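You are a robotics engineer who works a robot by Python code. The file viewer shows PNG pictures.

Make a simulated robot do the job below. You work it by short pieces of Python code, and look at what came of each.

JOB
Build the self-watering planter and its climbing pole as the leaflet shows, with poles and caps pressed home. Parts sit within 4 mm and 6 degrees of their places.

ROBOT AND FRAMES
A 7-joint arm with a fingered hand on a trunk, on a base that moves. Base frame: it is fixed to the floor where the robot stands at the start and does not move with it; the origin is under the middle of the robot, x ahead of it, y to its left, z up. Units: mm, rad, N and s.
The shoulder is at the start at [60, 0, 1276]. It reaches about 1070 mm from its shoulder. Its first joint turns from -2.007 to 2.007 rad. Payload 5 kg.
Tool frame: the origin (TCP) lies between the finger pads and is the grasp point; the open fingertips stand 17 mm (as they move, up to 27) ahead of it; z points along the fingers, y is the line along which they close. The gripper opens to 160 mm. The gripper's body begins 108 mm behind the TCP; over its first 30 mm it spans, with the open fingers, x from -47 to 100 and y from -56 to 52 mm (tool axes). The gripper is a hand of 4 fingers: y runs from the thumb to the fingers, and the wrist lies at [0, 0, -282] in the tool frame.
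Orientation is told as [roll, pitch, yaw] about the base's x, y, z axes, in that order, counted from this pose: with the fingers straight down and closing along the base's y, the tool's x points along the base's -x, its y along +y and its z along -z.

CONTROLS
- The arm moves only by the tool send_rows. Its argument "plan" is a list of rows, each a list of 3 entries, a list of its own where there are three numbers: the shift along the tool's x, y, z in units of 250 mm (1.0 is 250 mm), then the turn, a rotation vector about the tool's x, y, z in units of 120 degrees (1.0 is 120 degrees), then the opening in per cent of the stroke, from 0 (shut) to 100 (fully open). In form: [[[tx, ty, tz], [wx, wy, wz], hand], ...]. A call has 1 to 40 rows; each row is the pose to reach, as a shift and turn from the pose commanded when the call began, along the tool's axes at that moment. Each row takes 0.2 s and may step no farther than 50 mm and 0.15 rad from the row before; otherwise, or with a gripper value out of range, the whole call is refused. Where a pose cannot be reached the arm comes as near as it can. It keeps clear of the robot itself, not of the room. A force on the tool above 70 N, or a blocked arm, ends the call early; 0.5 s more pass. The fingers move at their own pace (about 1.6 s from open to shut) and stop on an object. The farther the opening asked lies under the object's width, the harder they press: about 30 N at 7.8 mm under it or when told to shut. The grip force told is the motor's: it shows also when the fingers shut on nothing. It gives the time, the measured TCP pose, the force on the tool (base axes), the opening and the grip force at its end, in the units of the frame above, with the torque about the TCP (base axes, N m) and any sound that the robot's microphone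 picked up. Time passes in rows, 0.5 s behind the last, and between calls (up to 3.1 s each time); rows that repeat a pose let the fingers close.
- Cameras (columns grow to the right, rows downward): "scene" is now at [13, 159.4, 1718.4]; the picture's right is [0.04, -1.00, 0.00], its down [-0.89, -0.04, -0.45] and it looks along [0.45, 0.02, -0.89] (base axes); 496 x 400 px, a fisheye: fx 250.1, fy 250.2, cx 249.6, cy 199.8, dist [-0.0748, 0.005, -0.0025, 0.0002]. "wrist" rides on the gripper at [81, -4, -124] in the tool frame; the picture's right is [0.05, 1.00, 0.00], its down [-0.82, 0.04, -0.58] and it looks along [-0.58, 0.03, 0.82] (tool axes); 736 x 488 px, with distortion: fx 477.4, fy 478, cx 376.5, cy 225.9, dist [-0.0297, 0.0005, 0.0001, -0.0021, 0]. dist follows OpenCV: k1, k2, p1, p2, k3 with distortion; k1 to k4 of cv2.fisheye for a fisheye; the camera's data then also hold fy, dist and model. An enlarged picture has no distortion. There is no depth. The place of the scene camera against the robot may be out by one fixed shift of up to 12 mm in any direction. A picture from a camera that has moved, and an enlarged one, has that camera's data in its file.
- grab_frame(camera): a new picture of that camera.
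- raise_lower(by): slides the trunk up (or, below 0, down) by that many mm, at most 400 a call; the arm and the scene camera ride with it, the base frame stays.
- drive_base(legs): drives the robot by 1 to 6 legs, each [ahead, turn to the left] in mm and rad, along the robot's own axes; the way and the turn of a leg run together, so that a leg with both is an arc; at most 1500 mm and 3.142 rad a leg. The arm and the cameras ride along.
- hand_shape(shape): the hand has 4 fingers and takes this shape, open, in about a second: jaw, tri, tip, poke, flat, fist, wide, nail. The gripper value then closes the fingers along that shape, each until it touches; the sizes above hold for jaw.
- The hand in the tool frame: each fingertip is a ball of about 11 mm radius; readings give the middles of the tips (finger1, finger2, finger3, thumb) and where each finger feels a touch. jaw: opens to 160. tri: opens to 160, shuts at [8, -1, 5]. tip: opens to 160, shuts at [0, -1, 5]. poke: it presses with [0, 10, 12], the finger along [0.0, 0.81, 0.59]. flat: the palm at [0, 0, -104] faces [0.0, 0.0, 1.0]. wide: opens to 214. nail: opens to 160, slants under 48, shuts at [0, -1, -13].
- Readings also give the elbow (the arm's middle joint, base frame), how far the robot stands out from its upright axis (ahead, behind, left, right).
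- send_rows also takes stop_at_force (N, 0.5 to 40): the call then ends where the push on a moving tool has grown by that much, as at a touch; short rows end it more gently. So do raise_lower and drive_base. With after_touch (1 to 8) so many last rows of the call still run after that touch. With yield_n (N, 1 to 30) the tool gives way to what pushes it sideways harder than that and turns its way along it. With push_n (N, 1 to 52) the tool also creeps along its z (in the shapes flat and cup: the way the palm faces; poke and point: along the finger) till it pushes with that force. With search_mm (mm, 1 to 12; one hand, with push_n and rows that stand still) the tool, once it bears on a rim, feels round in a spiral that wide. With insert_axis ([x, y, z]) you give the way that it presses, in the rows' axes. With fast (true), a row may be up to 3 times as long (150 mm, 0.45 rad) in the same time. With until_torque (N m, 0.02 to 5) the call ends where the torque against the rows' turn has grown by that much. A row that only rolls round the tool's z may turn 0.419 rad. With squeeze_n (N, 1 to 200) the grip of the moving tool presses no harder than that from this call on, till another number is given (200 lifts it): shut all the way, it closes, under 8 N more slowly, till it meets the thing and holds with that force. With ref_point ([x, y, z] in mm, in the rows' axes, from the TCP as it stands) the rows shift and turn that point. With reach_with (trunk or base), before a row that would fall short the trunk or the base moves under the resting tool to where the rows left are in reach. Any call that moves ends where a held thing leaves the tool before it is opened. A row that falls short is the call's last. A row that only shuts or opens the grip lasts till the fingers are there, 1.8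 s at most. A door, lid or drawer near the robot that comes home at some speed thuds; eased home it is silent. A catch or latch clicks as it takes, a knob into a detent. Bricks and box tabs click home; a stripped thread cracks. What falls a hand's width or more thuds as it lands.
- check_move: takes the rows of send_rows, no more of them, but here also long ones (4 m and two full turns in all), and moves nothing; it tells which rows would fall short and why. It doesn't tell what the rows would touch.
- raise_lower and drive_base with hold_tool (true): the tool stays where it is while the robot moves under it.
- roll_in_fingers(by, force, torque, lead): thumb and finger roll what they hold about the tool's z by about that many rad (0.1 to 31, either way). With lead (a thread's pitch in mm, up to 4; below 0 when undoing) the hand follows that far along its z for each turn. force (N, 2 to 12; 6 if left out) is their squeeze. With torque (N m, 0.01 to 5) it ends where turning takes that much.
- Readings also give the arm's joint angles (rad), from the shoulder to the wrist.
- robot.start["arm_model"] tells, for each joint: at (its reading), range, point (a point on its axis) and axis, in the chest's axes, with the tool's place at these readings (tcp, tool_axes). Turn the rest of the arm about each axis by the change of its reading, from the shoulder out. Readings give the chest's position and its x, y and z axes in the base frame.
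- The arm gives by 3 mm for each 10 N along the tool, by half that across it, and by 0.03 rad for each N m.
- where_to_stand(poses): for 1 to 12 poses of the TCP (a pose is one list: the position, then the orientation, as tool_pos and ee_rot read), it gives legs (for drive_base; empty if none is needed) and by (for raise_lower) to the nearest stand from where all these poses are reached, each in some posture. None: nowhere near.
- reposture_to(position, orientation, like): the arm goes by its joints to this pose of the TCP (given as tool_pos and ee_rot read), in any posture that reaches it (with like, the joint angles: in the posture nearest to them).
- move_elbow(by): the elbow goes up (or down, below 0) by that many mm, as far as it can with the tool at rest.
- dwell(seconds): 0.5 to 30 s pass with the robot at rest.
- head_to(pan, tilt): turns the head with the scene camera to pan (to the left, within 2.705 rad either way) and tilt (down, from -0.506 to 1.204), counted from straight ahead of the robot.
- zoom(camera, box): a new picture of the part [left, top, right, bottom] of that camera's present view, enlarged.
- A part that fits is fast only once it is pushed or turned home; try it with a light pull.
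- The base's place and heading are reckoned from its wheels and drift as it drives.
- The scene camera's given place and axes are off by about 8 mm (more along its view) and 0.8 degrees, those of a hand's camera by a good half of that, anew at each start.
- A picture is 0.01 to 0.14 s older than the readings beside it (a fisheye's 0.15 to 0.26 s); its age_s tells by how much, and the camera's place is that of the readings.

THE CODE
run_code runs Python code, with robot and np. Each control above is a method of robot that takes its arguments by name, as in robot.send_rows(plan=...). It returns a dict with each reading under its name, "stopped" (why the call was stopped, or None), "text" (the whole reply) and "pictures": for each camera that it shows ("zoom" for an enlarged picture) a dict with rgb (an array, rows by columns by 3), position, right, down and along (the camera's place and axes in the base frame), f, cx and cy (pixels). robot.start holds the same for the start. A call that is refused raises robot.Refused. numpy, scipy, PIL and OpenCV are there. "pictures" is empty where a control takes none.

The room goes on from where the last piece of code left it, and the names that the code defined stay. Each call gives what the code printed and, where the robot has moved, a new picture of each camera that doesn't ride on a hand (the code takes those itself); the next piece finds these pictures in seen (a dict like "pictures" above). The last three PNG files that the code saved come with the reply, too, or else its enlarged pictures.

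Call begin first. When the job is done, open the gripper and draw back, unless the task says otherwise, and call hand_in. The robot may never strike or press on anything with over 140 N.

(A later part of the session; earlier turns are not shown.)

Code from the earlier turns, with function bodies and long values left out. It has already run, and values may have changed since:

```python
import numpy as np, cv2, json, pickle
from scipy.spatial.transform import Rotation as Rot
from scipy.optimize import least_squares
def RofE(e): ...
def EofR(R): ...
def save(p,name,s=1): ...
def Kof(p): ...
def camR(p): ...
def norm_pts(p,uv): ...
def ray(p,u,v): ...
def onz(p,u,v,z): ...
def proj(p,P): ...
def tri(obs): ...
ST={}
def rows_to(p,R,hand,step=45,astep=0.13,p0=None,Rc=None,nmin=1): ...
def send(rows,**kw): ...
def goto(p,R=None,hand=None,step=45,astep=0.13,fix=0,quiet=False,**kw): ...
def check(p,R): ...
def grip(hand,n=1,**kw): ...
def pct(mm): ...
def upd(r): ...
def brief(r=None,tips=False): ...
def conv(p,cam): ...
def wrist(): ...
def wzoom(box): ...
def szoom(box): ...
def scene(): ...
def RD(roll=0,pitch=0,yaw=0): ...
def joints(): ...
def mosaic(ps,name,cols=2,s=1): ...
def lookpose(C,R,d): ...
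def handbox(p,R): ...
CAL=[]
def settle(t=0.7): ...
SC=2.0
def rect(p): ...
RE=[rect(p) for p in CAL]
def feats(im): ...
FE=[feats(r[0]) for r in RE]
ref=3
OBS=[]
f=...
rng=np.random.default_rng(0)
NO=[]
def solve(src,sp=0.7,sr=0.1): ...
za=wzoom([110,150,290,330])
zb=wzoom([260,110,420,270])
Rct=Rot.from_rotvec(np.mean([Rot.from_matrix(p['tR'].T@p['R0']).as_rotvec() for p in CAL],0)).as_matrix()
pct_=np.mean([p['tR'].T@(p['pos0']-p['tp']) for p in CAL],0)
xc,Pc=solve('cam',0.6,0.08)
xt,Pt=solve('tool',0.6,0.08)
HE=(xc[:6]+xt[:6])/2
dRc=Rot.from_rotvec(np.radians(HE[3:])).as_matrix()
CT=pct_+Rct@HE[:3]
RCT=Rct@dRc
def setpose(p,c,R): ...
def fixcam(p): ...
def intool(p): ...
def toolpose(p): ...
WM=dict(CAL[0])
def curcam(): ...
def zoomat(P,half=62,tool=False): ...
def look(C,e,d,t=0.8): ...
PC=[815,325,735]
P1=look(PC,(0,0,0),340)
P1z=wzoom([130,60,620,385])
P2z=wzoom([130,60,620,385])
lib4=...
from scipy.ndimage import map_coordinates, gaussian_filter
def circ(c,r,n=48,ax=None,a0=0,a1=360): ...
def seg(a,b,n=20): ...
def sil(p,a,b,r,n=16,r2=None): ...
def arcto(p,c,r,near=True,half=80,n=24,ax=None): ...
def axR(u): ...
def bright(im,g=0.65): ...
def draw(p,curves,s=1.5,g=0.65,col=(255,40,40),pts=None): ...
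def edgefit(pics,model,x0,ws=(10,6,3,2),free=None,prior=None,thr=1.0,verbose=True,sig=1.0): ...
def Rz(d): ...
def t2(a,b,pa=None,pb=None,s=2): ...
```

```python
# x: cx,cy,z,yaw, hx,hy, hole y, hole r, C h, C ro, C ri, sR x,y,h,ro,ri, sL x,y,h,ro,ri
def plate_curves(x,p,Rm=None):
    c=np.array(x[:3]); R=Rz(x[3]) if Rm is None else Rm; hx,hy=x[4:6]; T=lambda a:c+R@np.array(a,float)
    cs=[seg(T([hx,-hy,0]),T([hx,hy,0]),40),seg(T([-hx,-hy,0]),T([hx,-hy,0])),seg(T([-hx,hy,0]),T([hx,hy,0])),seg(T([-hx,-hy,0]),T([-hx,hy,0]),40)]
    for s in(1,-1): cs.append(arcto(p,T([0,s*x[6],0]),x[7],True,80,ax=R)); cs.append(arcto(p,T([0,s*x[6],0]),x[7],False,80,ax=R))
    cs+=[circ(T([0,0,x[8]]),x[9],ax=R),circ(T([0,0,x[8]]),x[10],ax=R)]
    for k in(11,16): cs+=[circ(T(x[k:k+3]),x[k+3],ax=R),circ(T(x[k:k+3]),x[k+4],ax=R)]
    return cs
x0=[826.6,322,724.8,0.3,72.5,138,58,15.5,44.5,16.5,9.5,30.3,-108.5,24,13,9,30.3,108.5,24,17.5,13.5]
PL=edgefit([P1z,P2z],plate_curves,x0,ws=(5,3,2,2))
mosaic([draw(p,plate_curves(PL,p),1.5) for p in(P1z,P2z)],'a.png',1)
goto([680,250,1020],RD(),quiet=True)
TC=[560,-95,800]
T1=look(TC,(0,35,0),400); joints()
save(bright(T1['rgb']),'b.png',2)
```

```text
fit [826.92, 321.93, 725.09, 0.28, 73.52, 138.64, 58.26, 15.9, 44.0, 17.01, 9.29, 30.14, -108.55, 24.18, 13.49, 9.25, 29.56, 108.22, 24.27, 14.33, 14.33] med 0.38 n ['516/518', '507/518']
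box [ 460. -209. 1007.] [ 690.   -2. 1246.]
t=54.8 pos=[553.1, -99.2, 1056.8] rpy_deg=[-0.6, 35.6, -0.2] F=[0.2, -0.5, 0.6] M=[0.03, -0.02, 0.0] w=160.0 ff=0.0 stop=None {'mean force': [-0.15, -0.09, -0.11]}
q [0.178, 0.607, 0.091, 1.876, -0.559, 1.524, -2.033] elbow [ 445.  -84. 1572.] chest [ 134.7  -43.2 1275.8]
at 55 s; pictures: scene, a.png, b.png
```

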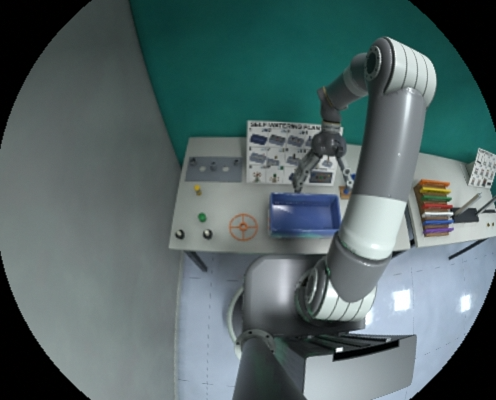

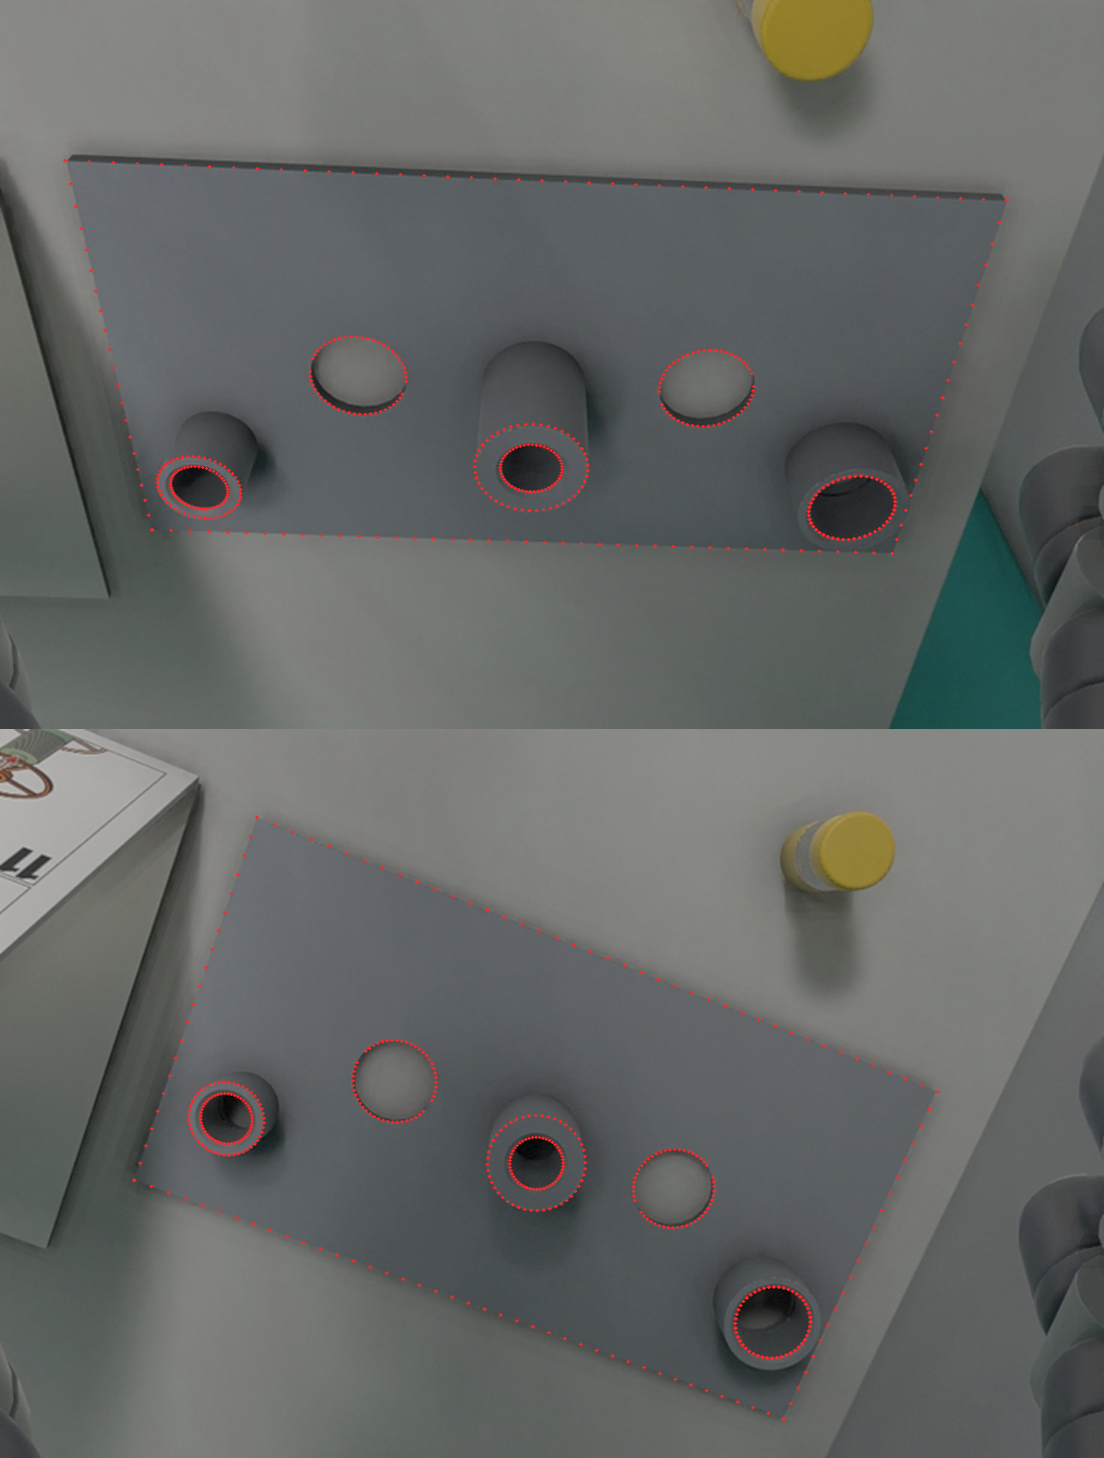

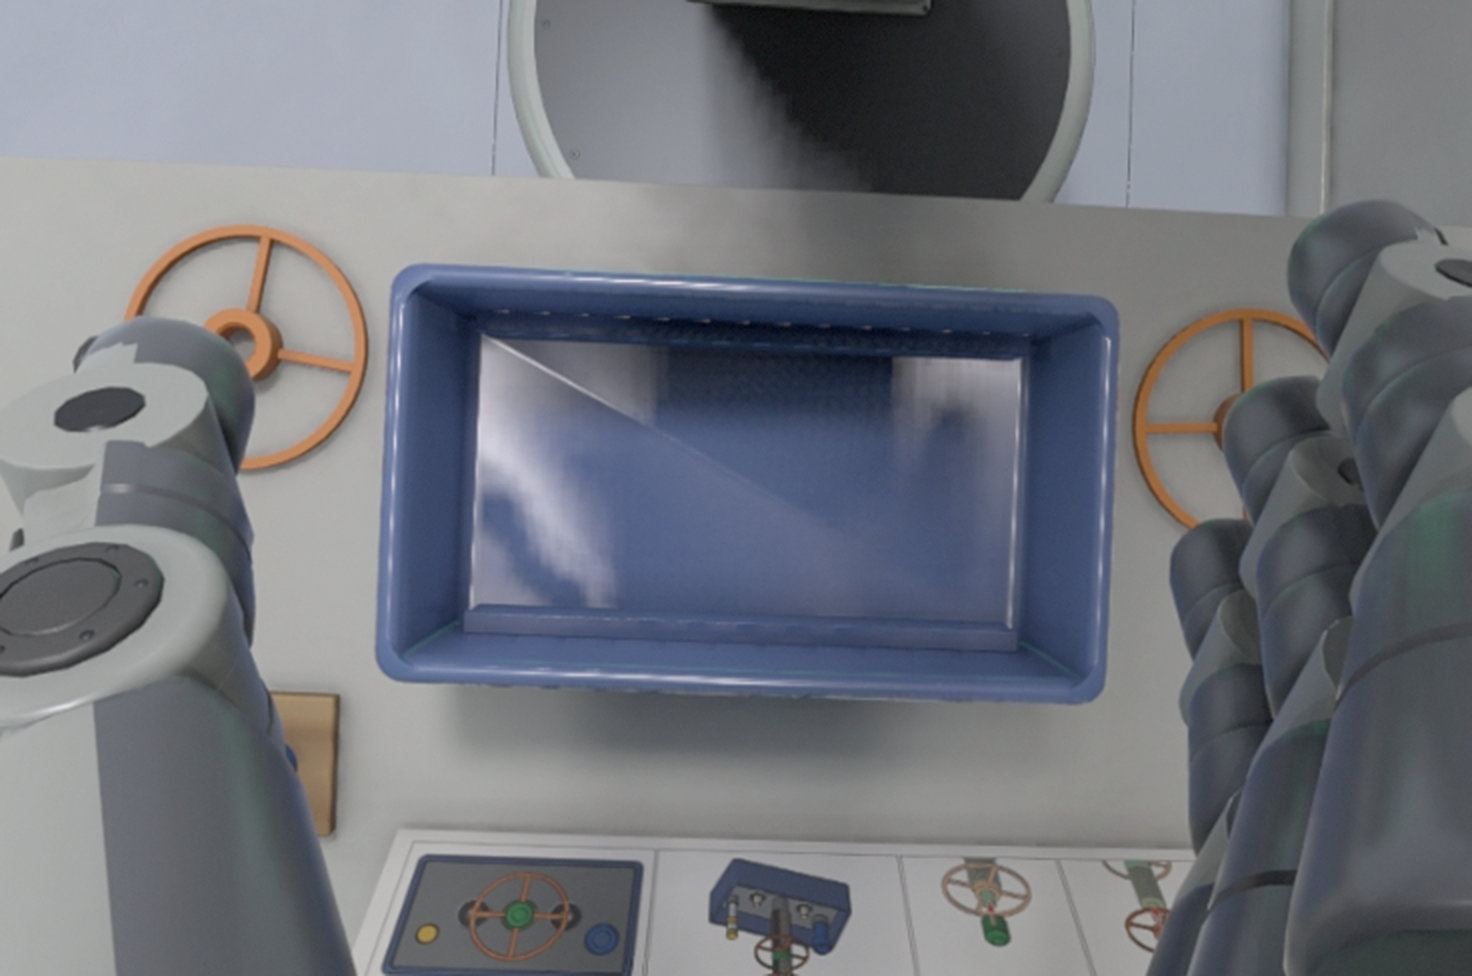

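```python
T1z=wzoom([160,100,590,385])
T2=look(TC,(0,5,0),400); T2z=wzoom([140,90,600,395]); joints()
T3=look(TC,(-25,25,0),400); T3z=wzoom([140,70,600,395]); joints()
for p,nm in((T1z,'a'),(T2z,'b'),(T3z,'c')): save(bright(p['rgb'],0.8),nm+'.png',2)
```

```text
box [ 327. -209.  991.] [ 493.   -2. 1190.]
t=57.1 pos=[445.4, -103.0, 1019.0] rpy_deg=[-0.0, 8.3, -0.2] F=[-0.1, -0.6, -0.2] M=[-0.0, -0.01, -0.05] w=160.0 ff=0.1 stop=None {'mean force': [0.1, 0.25, 0.03]}
q [0.3, 0.199, 0.105, 2.562, -0.257, 0.611, -1.831] elbow [ 302.  -76. 1646.] chest [ 133.8  -43.3 1276.3]
box [ 387. -121.  956.] [ 632.  146. 1253.]
t=59.4 pos=[501.9, -15.4, 1030.1] rpy_deg=[-24.9, 25.0, 0.2] F=[-0.0, -0.1, 1.2] M=[0.01, -0.0, 0.0] w=160.0 ff=0.1 stop=None {'mean force': [0.08, 0.03, 0.14]}
q [-0.22, 0.52, 0.136, 2.149, -0.733, 1.255, -1.375] elbow [ 414.    9. 1590.] chest [ 132.7  -43.6 1276.5]
at 59 s; pictures: scene, a.png, b.png, c.png
```

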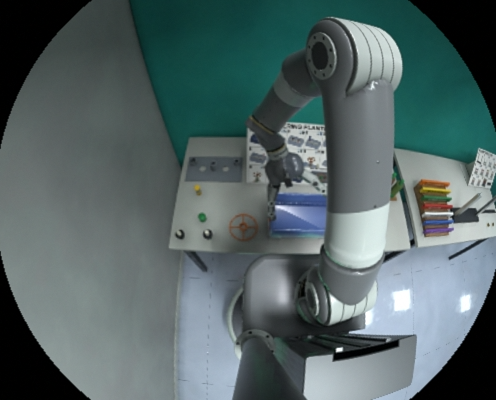

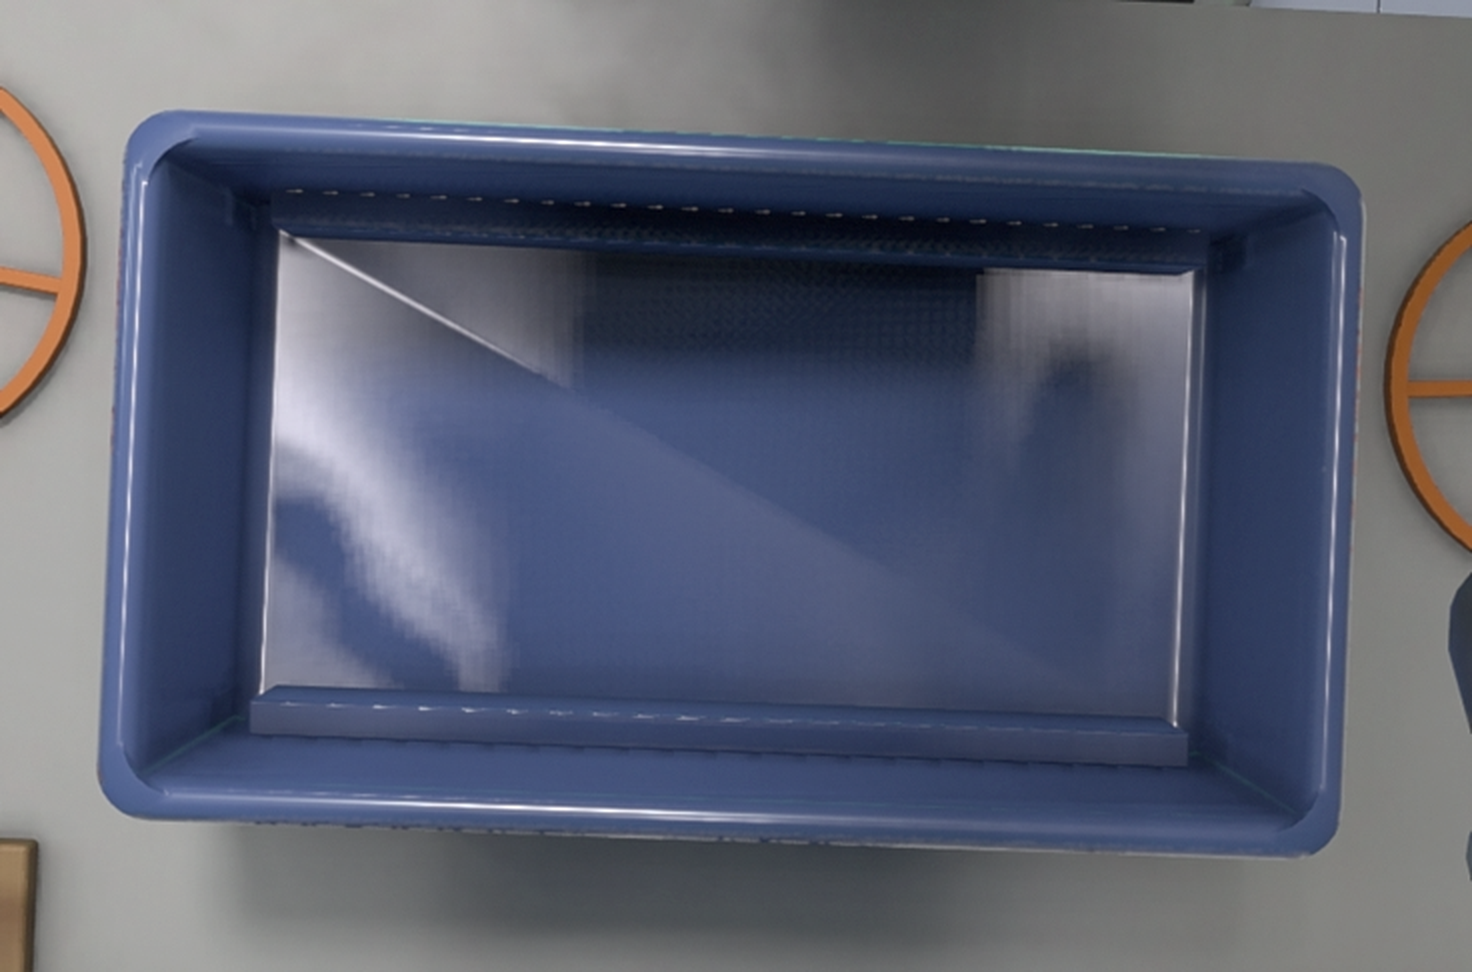

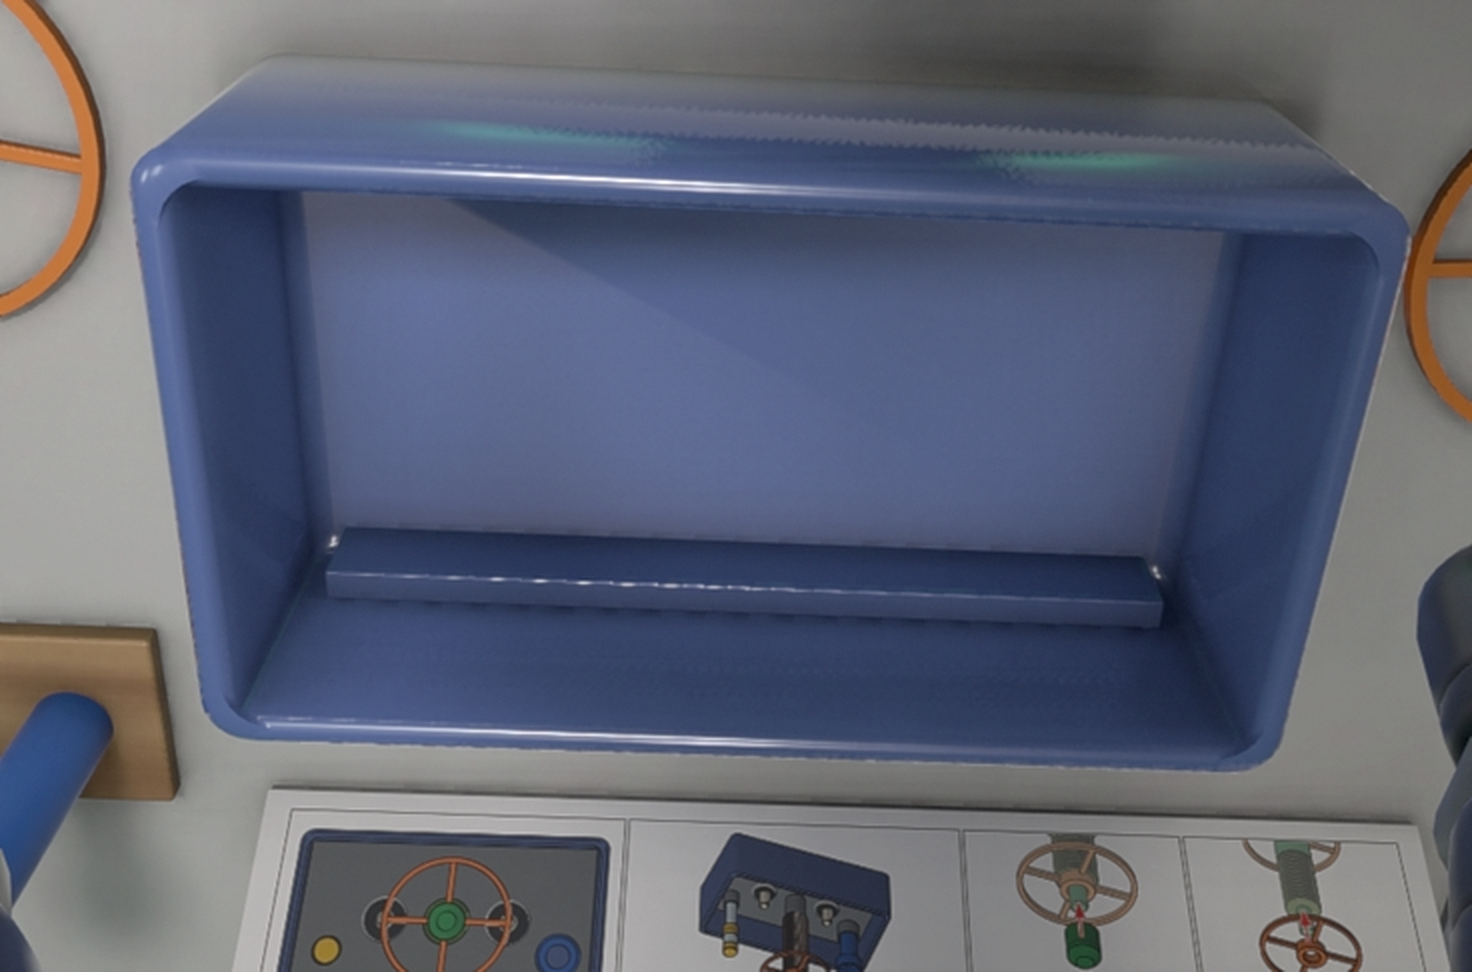

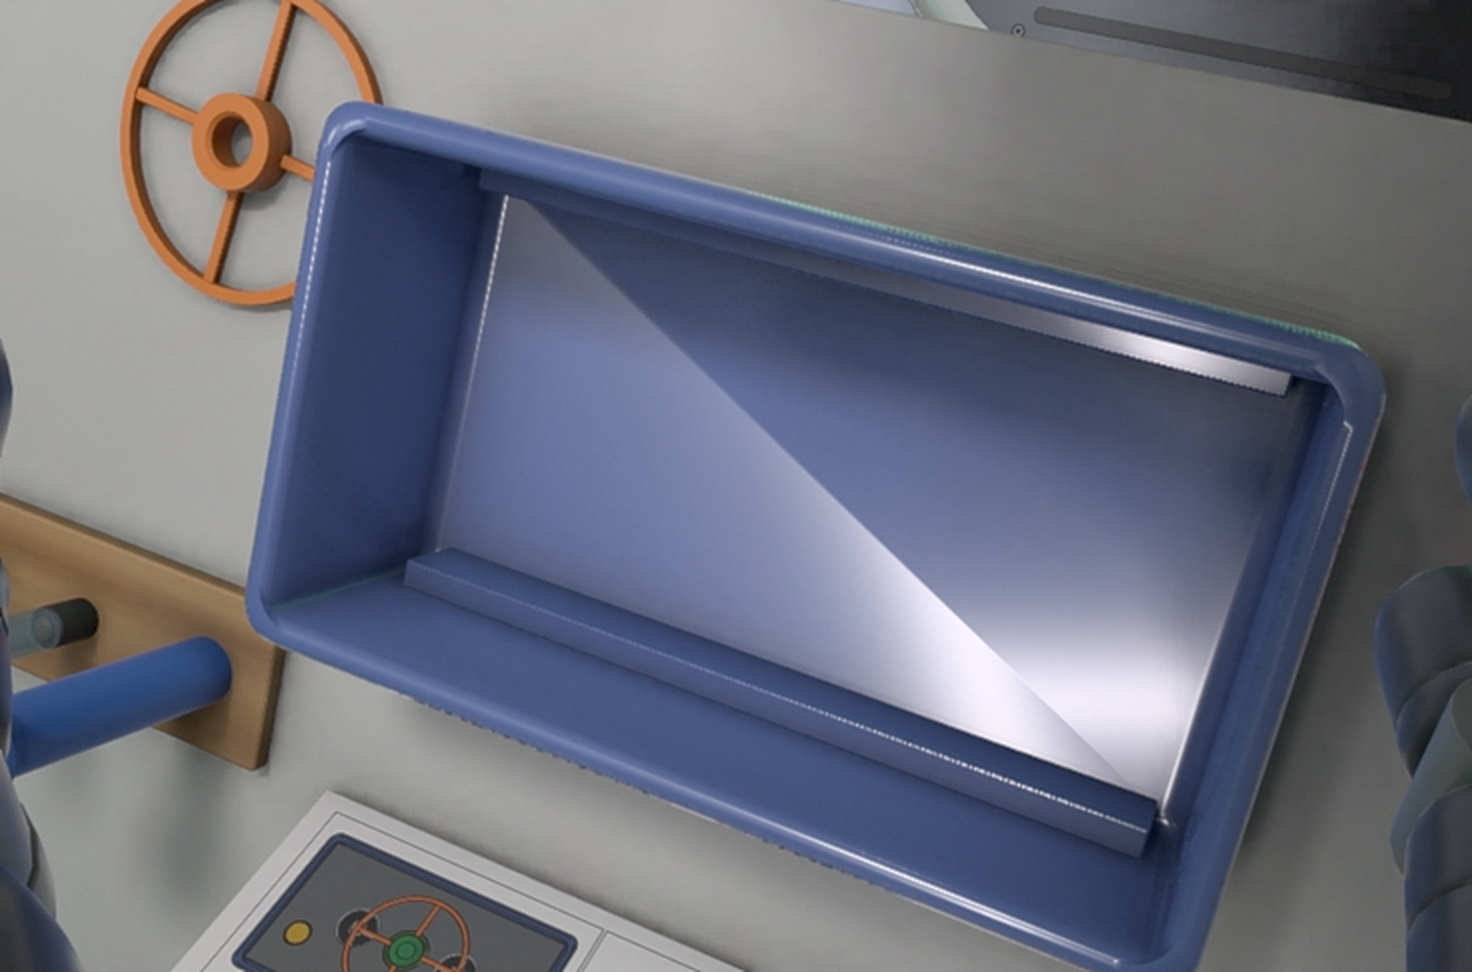

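```python
def tN(*obs,s=2): return tri([(p,u/s-.5+.5/s,v/s-.5+.5/s) for p,u,v in obs])
print('ledge R wall',tN((T1z,250,732),(T2z,327,596),(T3z,405,583)))
print('ledge R in',tN((T1z,251,701),(T2z,327,571),(T3z,409,561)))
print('ledge R bot',tN((T1z,273,686),(T2z,346,527),(T3z,449,548)))
print('ledge L wall',tN((T1z,1187,765),(T2z,1161,627),(T3z,1141,858)))
print('ledge L in',tN((T1z,1187,735),(T2z,1162,601),(T3z,1149,830)))
print('ledge L bot',tN((T1z,1166,719),(T2z,1146,558),(T3z,1157,800)))
print('front ledge L in',tN((T1z,1207,268),(T3z,1287,396)))
print('front ledge R in',tN((T1z,271,228),(T3z,478,187)))
def tub_curves(x,p):
    c=np.array(x[:3]);R=Rz(x[3]);hx,hy,r=x[4:7]; T=lambda a:c+R@np.array(a,float); cs=[]
    cl=R.T@(p['position']-c)
    for a,b,nv in (([hx,-hy+15,0],[hx,hy-15,0],[1,0,0]),([-hx,-hy+15,0],[-hx,hy-15,0],[-1,0,0]),([-hx+15,hy,0],[hx-15,hy,0],[0,1,0]),([-hx+15,-hy,0],[hx-15,-hy,0],[0,-1,0])):
        s=sil(p,T(a),T(b),r,30); n_=R@np.array(nv,float)
        o=(s[0][0]-s[1][0])@n_>0
        if (cl-a)@np.array(nv)<5: cs.append(s[0] if o else s[1])
        else: cs.append(s[1] if o else s[0])
    return cs
TB=edgefit([T1z,T2z,T3z],tub_curves,[565,-95,817,0.3,80,145,5],ws=(20,10,5,3,2),free=[0,1,2,3,4,5])
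mosaic([draw(p,tub_curves(TB,p),1) for p in(T1z,T2z,T3z)],'a.png',2)
```

```text
ledge R wall (array([ 642.12, -222.61,  759.01]), [0.89, 0.91, 0.51])
ledge R in (array([ 633.69, -222.57,  758.62]), [0.65, 0.38, 0.28])
ledge R bot (array([ 633.56, -223.14,  732.47]), [0.45, 0.24, 0.36])
ledge L wall (array([640.97,  37.12, 761.01]), [0.4, 0.25, 0.6])
ledge L in (array([632.99,  37.03, 758.6 ]), [0.79, 0.46, 0.66])
ledge L bot (array([632.08,  37.44, 735.12]), [1.46, 0.43, 1.06])
front ledge L in (array([501.9 ,  37.39, 758.79]), [1.07, 1.07])
front ledge R in (array([ 502.89, -222.46,  759.8 ]), [0.93, 0.93])
fit [567.75, -93.35, 813.86, 0.12, 80.43, 145.82, 5.0] med 0.36 n ['121/124', '122/124', '119/124']
at 59 s; pictures: a.png
```

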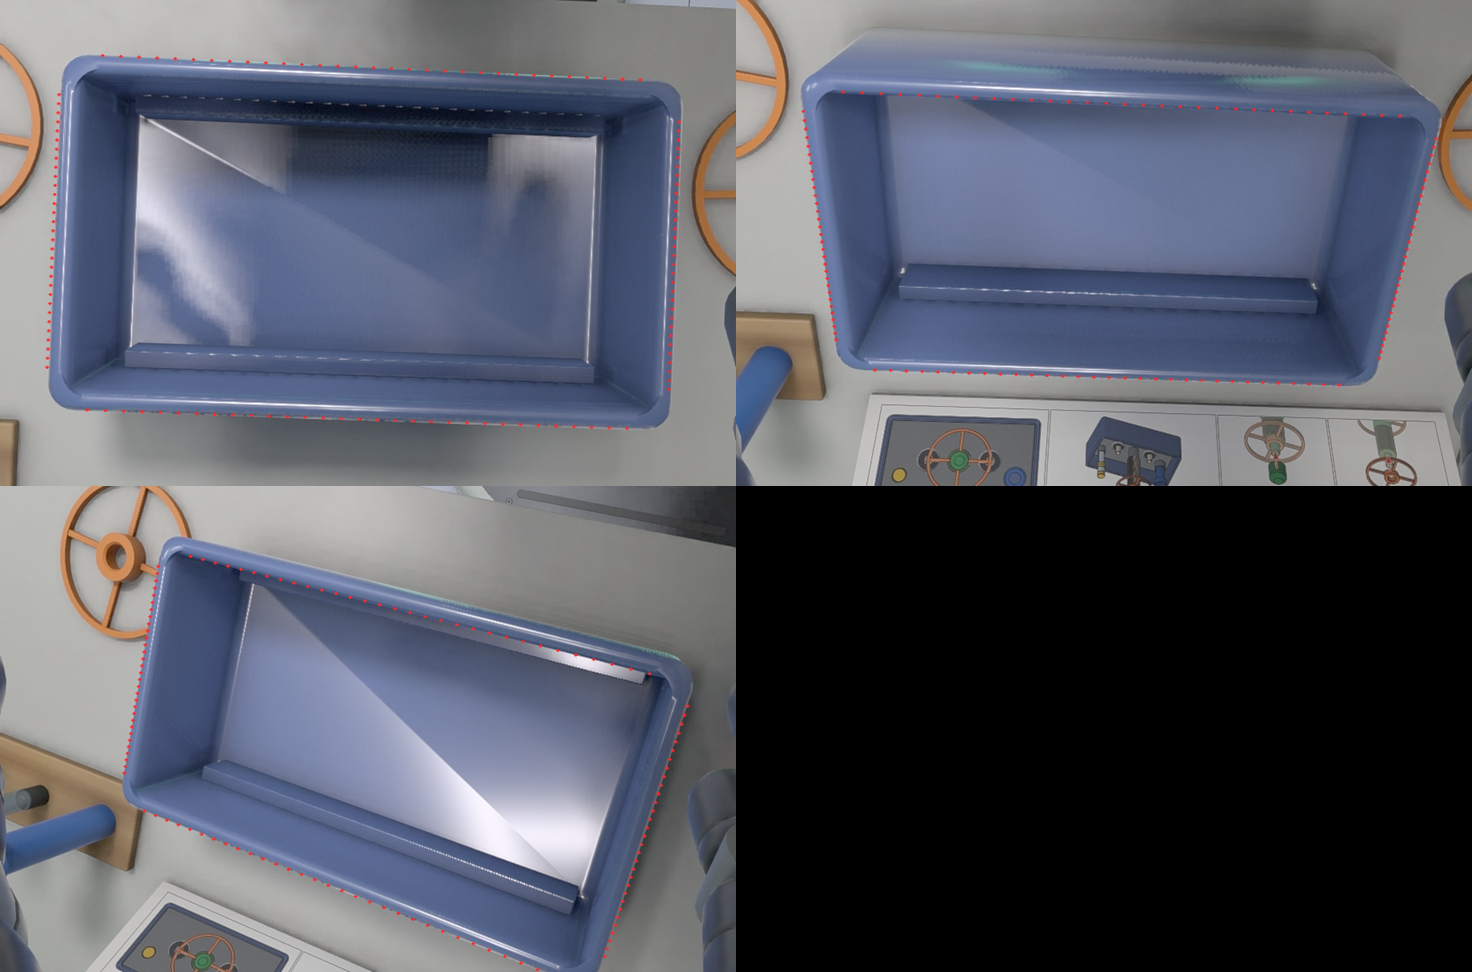

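```python
goto([560,-300,1060],RD(),quiet=True)
RC=[690,-430,820]
K1=look(RC,(0,-12,0),430); joints(); K1z=wzoom([150,80,600,400]); 
K2=look(RC,(0,20,0),450); joints(); K2z=wzoom([150,80,600,400])
save(bright(K1z['rgb'],0.8),'a.png',2); save(bright(K2z['rgb'],0.8),'b.png',2)
```

```text
box [ 347. -544.  967.] [ 533. -337. 1181.]
t=63.5 pos=[479.3, -435.3, 1006.2] rpy_deg=[-0.2, -12.3, 0.0] F=[0.3, 0.4, -0.9] M=[-0.03, -0.02, 0.02] w=160.0 ff=0.1 stop=None {'mean force': [0.17, 0.01, -0.12]}
q [1.23, 0.494, 0.209, 2.119, 0.075, 0.503, -2.93] elbow [ 274. -248. 1598.] chest [ 133.8  -43.4 1276. ]
box [ 505. -545. 1074.] [ 710. -338. 1301.]
t=66.3 pos=[607.9, -439.1, 1110.2] rpy_deg=[0.1, 20.2, 0.1] F=[-0.3, 0.8, 0.6] M=[0.03, -0.02, 0.02] w=160.0 ff=0.1 stop=None {'mean force': [0.0, -0.1, -0.13]}
q [0.632, 0.726, -0.047, 1.372, -0.66, 1.583, -2.641] elbow [ 423. -213. 1537.] chest [ 133.8  -43.4 1275.7]
at 66 s; pictures: scene, a.png, b.png
```

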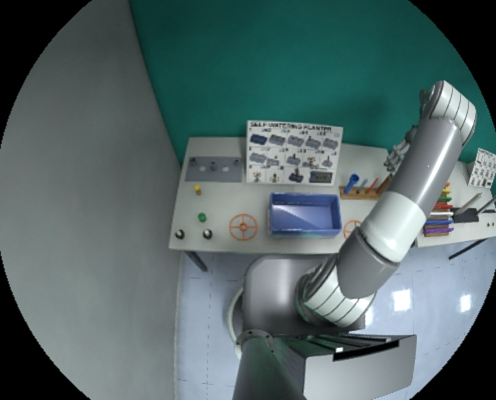

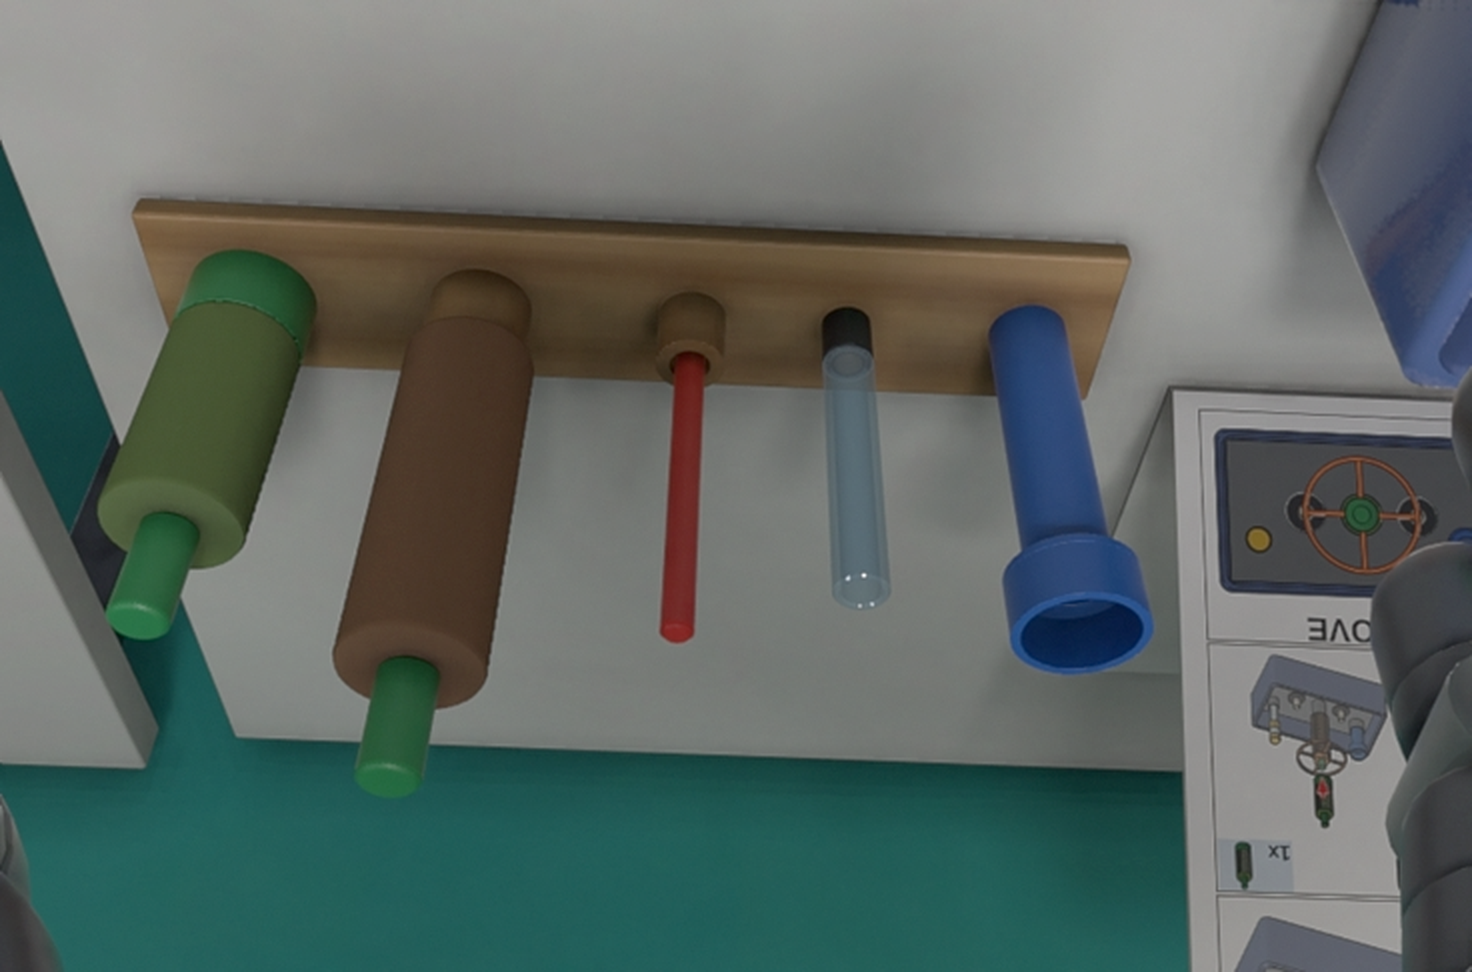

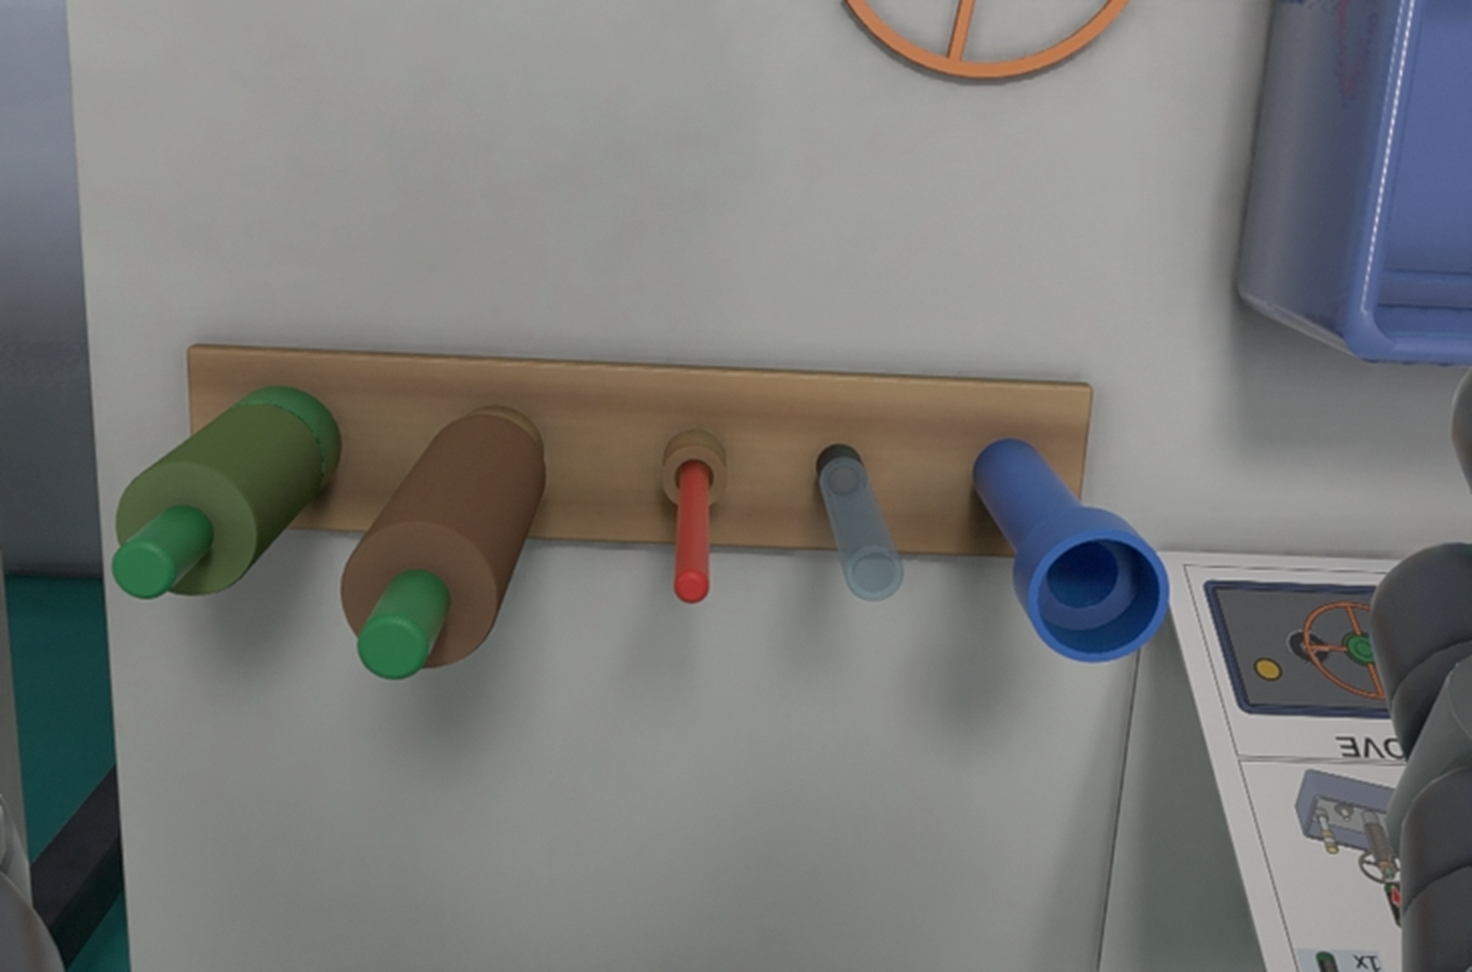

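```python
for k,a,b in [('green top',(140,619),(146,569)),('green sh',(172,524),(186,527)),('brown top',(390,777),(394,647)),('brown sh',(411,665),(420,594)),('rod',(677,631),(691,586)),('rod sock',(689,363),(694,474)),('clear top',(860,589),(873,573)),('clear blk',(848,362),(843,478)),('blue top',(1081,631),(1098,595)),('rack FL',(1130,262),(1091,386)),('rack FR',(133,214),(188,349))]:
    print(k,t2(a,b,K1z,K2z))
```

```text
green top (array([ 718.54, -597.03,  868.89]), [0.48, 0.48])
green sh (array([ 717.53, -597.47,  834.32]), [0.25, 0.25])
brown top (array([ 718.82, -517.1 ,  916.46]), [0.26, 0.26])
brown sh (array([ 718.  , -517.26,  881.28]), [0.27, 0.27])
rod (array([ 718.39, -442.28,  865.59]), [0.24, 0.24])
rod sock (array([ 716.94, -442.57,  754.46]), [0.51, 0.51])
clear top (array([ 718.82, -387.36,  847.13]), [0.36, 0.36])
clear blk (array([ 717.39, -387.46,  749.82]), [0.31, 0.31])
blue top (array([ 718.33, -321.77,  859.69]), [0.28, 0.28])
rack FL (array([ 682.79, -293.8 ,  730.1 ]), [0.11, 0.11])
rack FR (array([ 684.61, -631.95,  728.24]), [0.41, 0.41])
at 66 s; pictures: none, as the robot has not moved
```

```python
def stack(p,base,u,secs,circs=(),arcs=()):
    base=np.array(base,float);u=np.array(u,float);u=u/np.linalg.norm(u);A=axR(u);cs=[]
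    for z0,z1,r in secs: cs+=sil(p,base+u*z0,base+u*z1,r,max(6,int(abs(z1-z0)/3)))
    for z,r in circs: cs.append(circ(base+u*z,r,36,A))
    for z,r,near in arcs: cs.append(arcto(p,base+u*z,r,near,75,18,A))
    return cs
Z=[0,0,1]
m_green=lambda x,p: stack(p,[x[0],x[1],0],Z,[(x[2]+25,x[3]-3,x[4]),(x[3]+3,x[5]-3,x[6])],arcs=[(x[2],x[4],True),(x[3],x[4],True),(x[3],x[6],True),(x[5]-1,x[6],False)])
m_brown=m_green
m_rod=lambda x,p: stack(p,[x[0],x[1],0],Z,[(x[2]+3,x[3]-3,x[4]),(733,x[2]-2,x[5])],arcs=[(x[3]-.5,x[4],False),(x[2],x[6],True),(x[2],x[5],True),(x[7],x[5],True)])
m_clear=lambda x,p: stack(p,[x[0],x[1],0],Z,[(x[2]+2,x[3]-3,x[4])],arcs=[(x[3],x[4],False),(x[2],x[4],True)])
m_blue=lambda x,p: stack(p,[x[0],x[1],0],Z,[(x[2]+2,x[3]-45,x[4]),(x[3]-18,x[3]-1,x[5])],circs=[(x[3],x[6])],arcs=[(x[3],x[5],False),(x[2],x[4],True)])
KS=[K1z,K2z]
XG=edgefit(KS,m_green,[717.7,-597.3,730,834,22,869,8.5],ws=(5,3,2))
XB=edgefit(KS,m_brown,[718,-517.2,760,881,22,916.5,8.5],ws=(5,3,2))
XR=edgefit(KS,m_rod,[717.7,-442.4,754.5,865.6,5,11,6.5,730],ws=(4,3,2))
XC=edgefit(KS,m_clear,[718,-387.4,730,847,8.5],ws=(4,3,2))
XU=edgefit(KS,m_blue,[718,-321.8,730,859.7,13.5,20,18],ws=(4,3,2))
mosaic([draw(p,m_green(XG,p)+m_brown(XB,p)+m_rod(XR,p)+m_clear(XC,p)+m_blue(XU,p),1.5,col=(255,255,0)) for p in KS],'a.png',1)
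```

```text
Traceback (most recent call last):
  File "code22", line 15, in <module>
    XG=edgefit(KS,m_green,[717.7,-597.3,730,834,22,869,8.5],ws=(5,3,2))
ValueError: operands could not be broadcast together with shapes (154,2) (148,2)
at 66 s; pictures: none, as the robot has not moved
```

```python
RR1=look([500,-345,730],(0,35,0),330); RR1z=zoomat([500,-345,730],90); joints()
goto([560,0,1050],RD(0,20,0),quiet=True)
LC=[520,310,740]
L1=look(LC,(0,35,0),420); joints(); L1z=wzoom([120,60,620,400])
L2=look(LC,(0,-5,0),360); joints(); L2z=wzoom([120,60,620,400])
save(bright(L1z['rgb'],0.8),'a.png',2); save(bright(L2z['rgb'],0.8),'b.png',2); save(bright(RR1z['rgb'],0.8),'c.png',1)
```

```text
box [ 401. -456.  867.] [ 631. -249. 1106.]
t=69.2 pos=[493.7, -351.0, 911.6] rpy_deg=[-0.0, 34.8, -0.1] F=[-0.0, 0.9, 0.4] M=[0.03, 0.01, -0.01] w=160.0 ff=0.0 stop=None {'mean force': [-0.02, -0.23, -0.1]}
q [0.534, 0.941, -0.07, 1.717, -0.644, 1.206, -2.253] elbow [ 480. -217. 1471.] chest [ 133.9  -43.3 1275.7]
box [420. 196. 967.] [ 650.  403. 1206.]
t=74.2 pos=[514.8, 301.8, 1012.4] rpy_deg=[0.1, 35.0, 0.1] F=[-0.1, -0.3, 0.5] M=[-0.03, -0.0, 0.0] w=160.0 ff=0.0 stop=None {'mean force': [-0.12, 0.09, -0.22]}
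q [-0.353, 0.84, 0.372, 1.625, -0.307, 1.426, -1.367] elbow [ 481.   77. 1509.] chest [ 132.9  -44.8 1275.8]
box [265. 198. 870.] [ 431.  405. 1069.]
t=76.8 pos=[379.9, 303.6, 898.6] rpy_deg=[-0.1, -4.8, -0.1] F=[0.2, 0.5, -0.2] M=[0.02, 0.02, -0.02] w=160.0 ff=0.0 stop=None {'mean force': [-0.19, 0.1, 0.0]}
q [-1.166, 0.663, -0.031, 2.285, -0.389, 0.197, -0.143] elbow [ 299.  200. 1557.] chest [ 133.5  -44.4 1276.1]
at 77 s; pictures: scene, a.png, b.png, c.png
```

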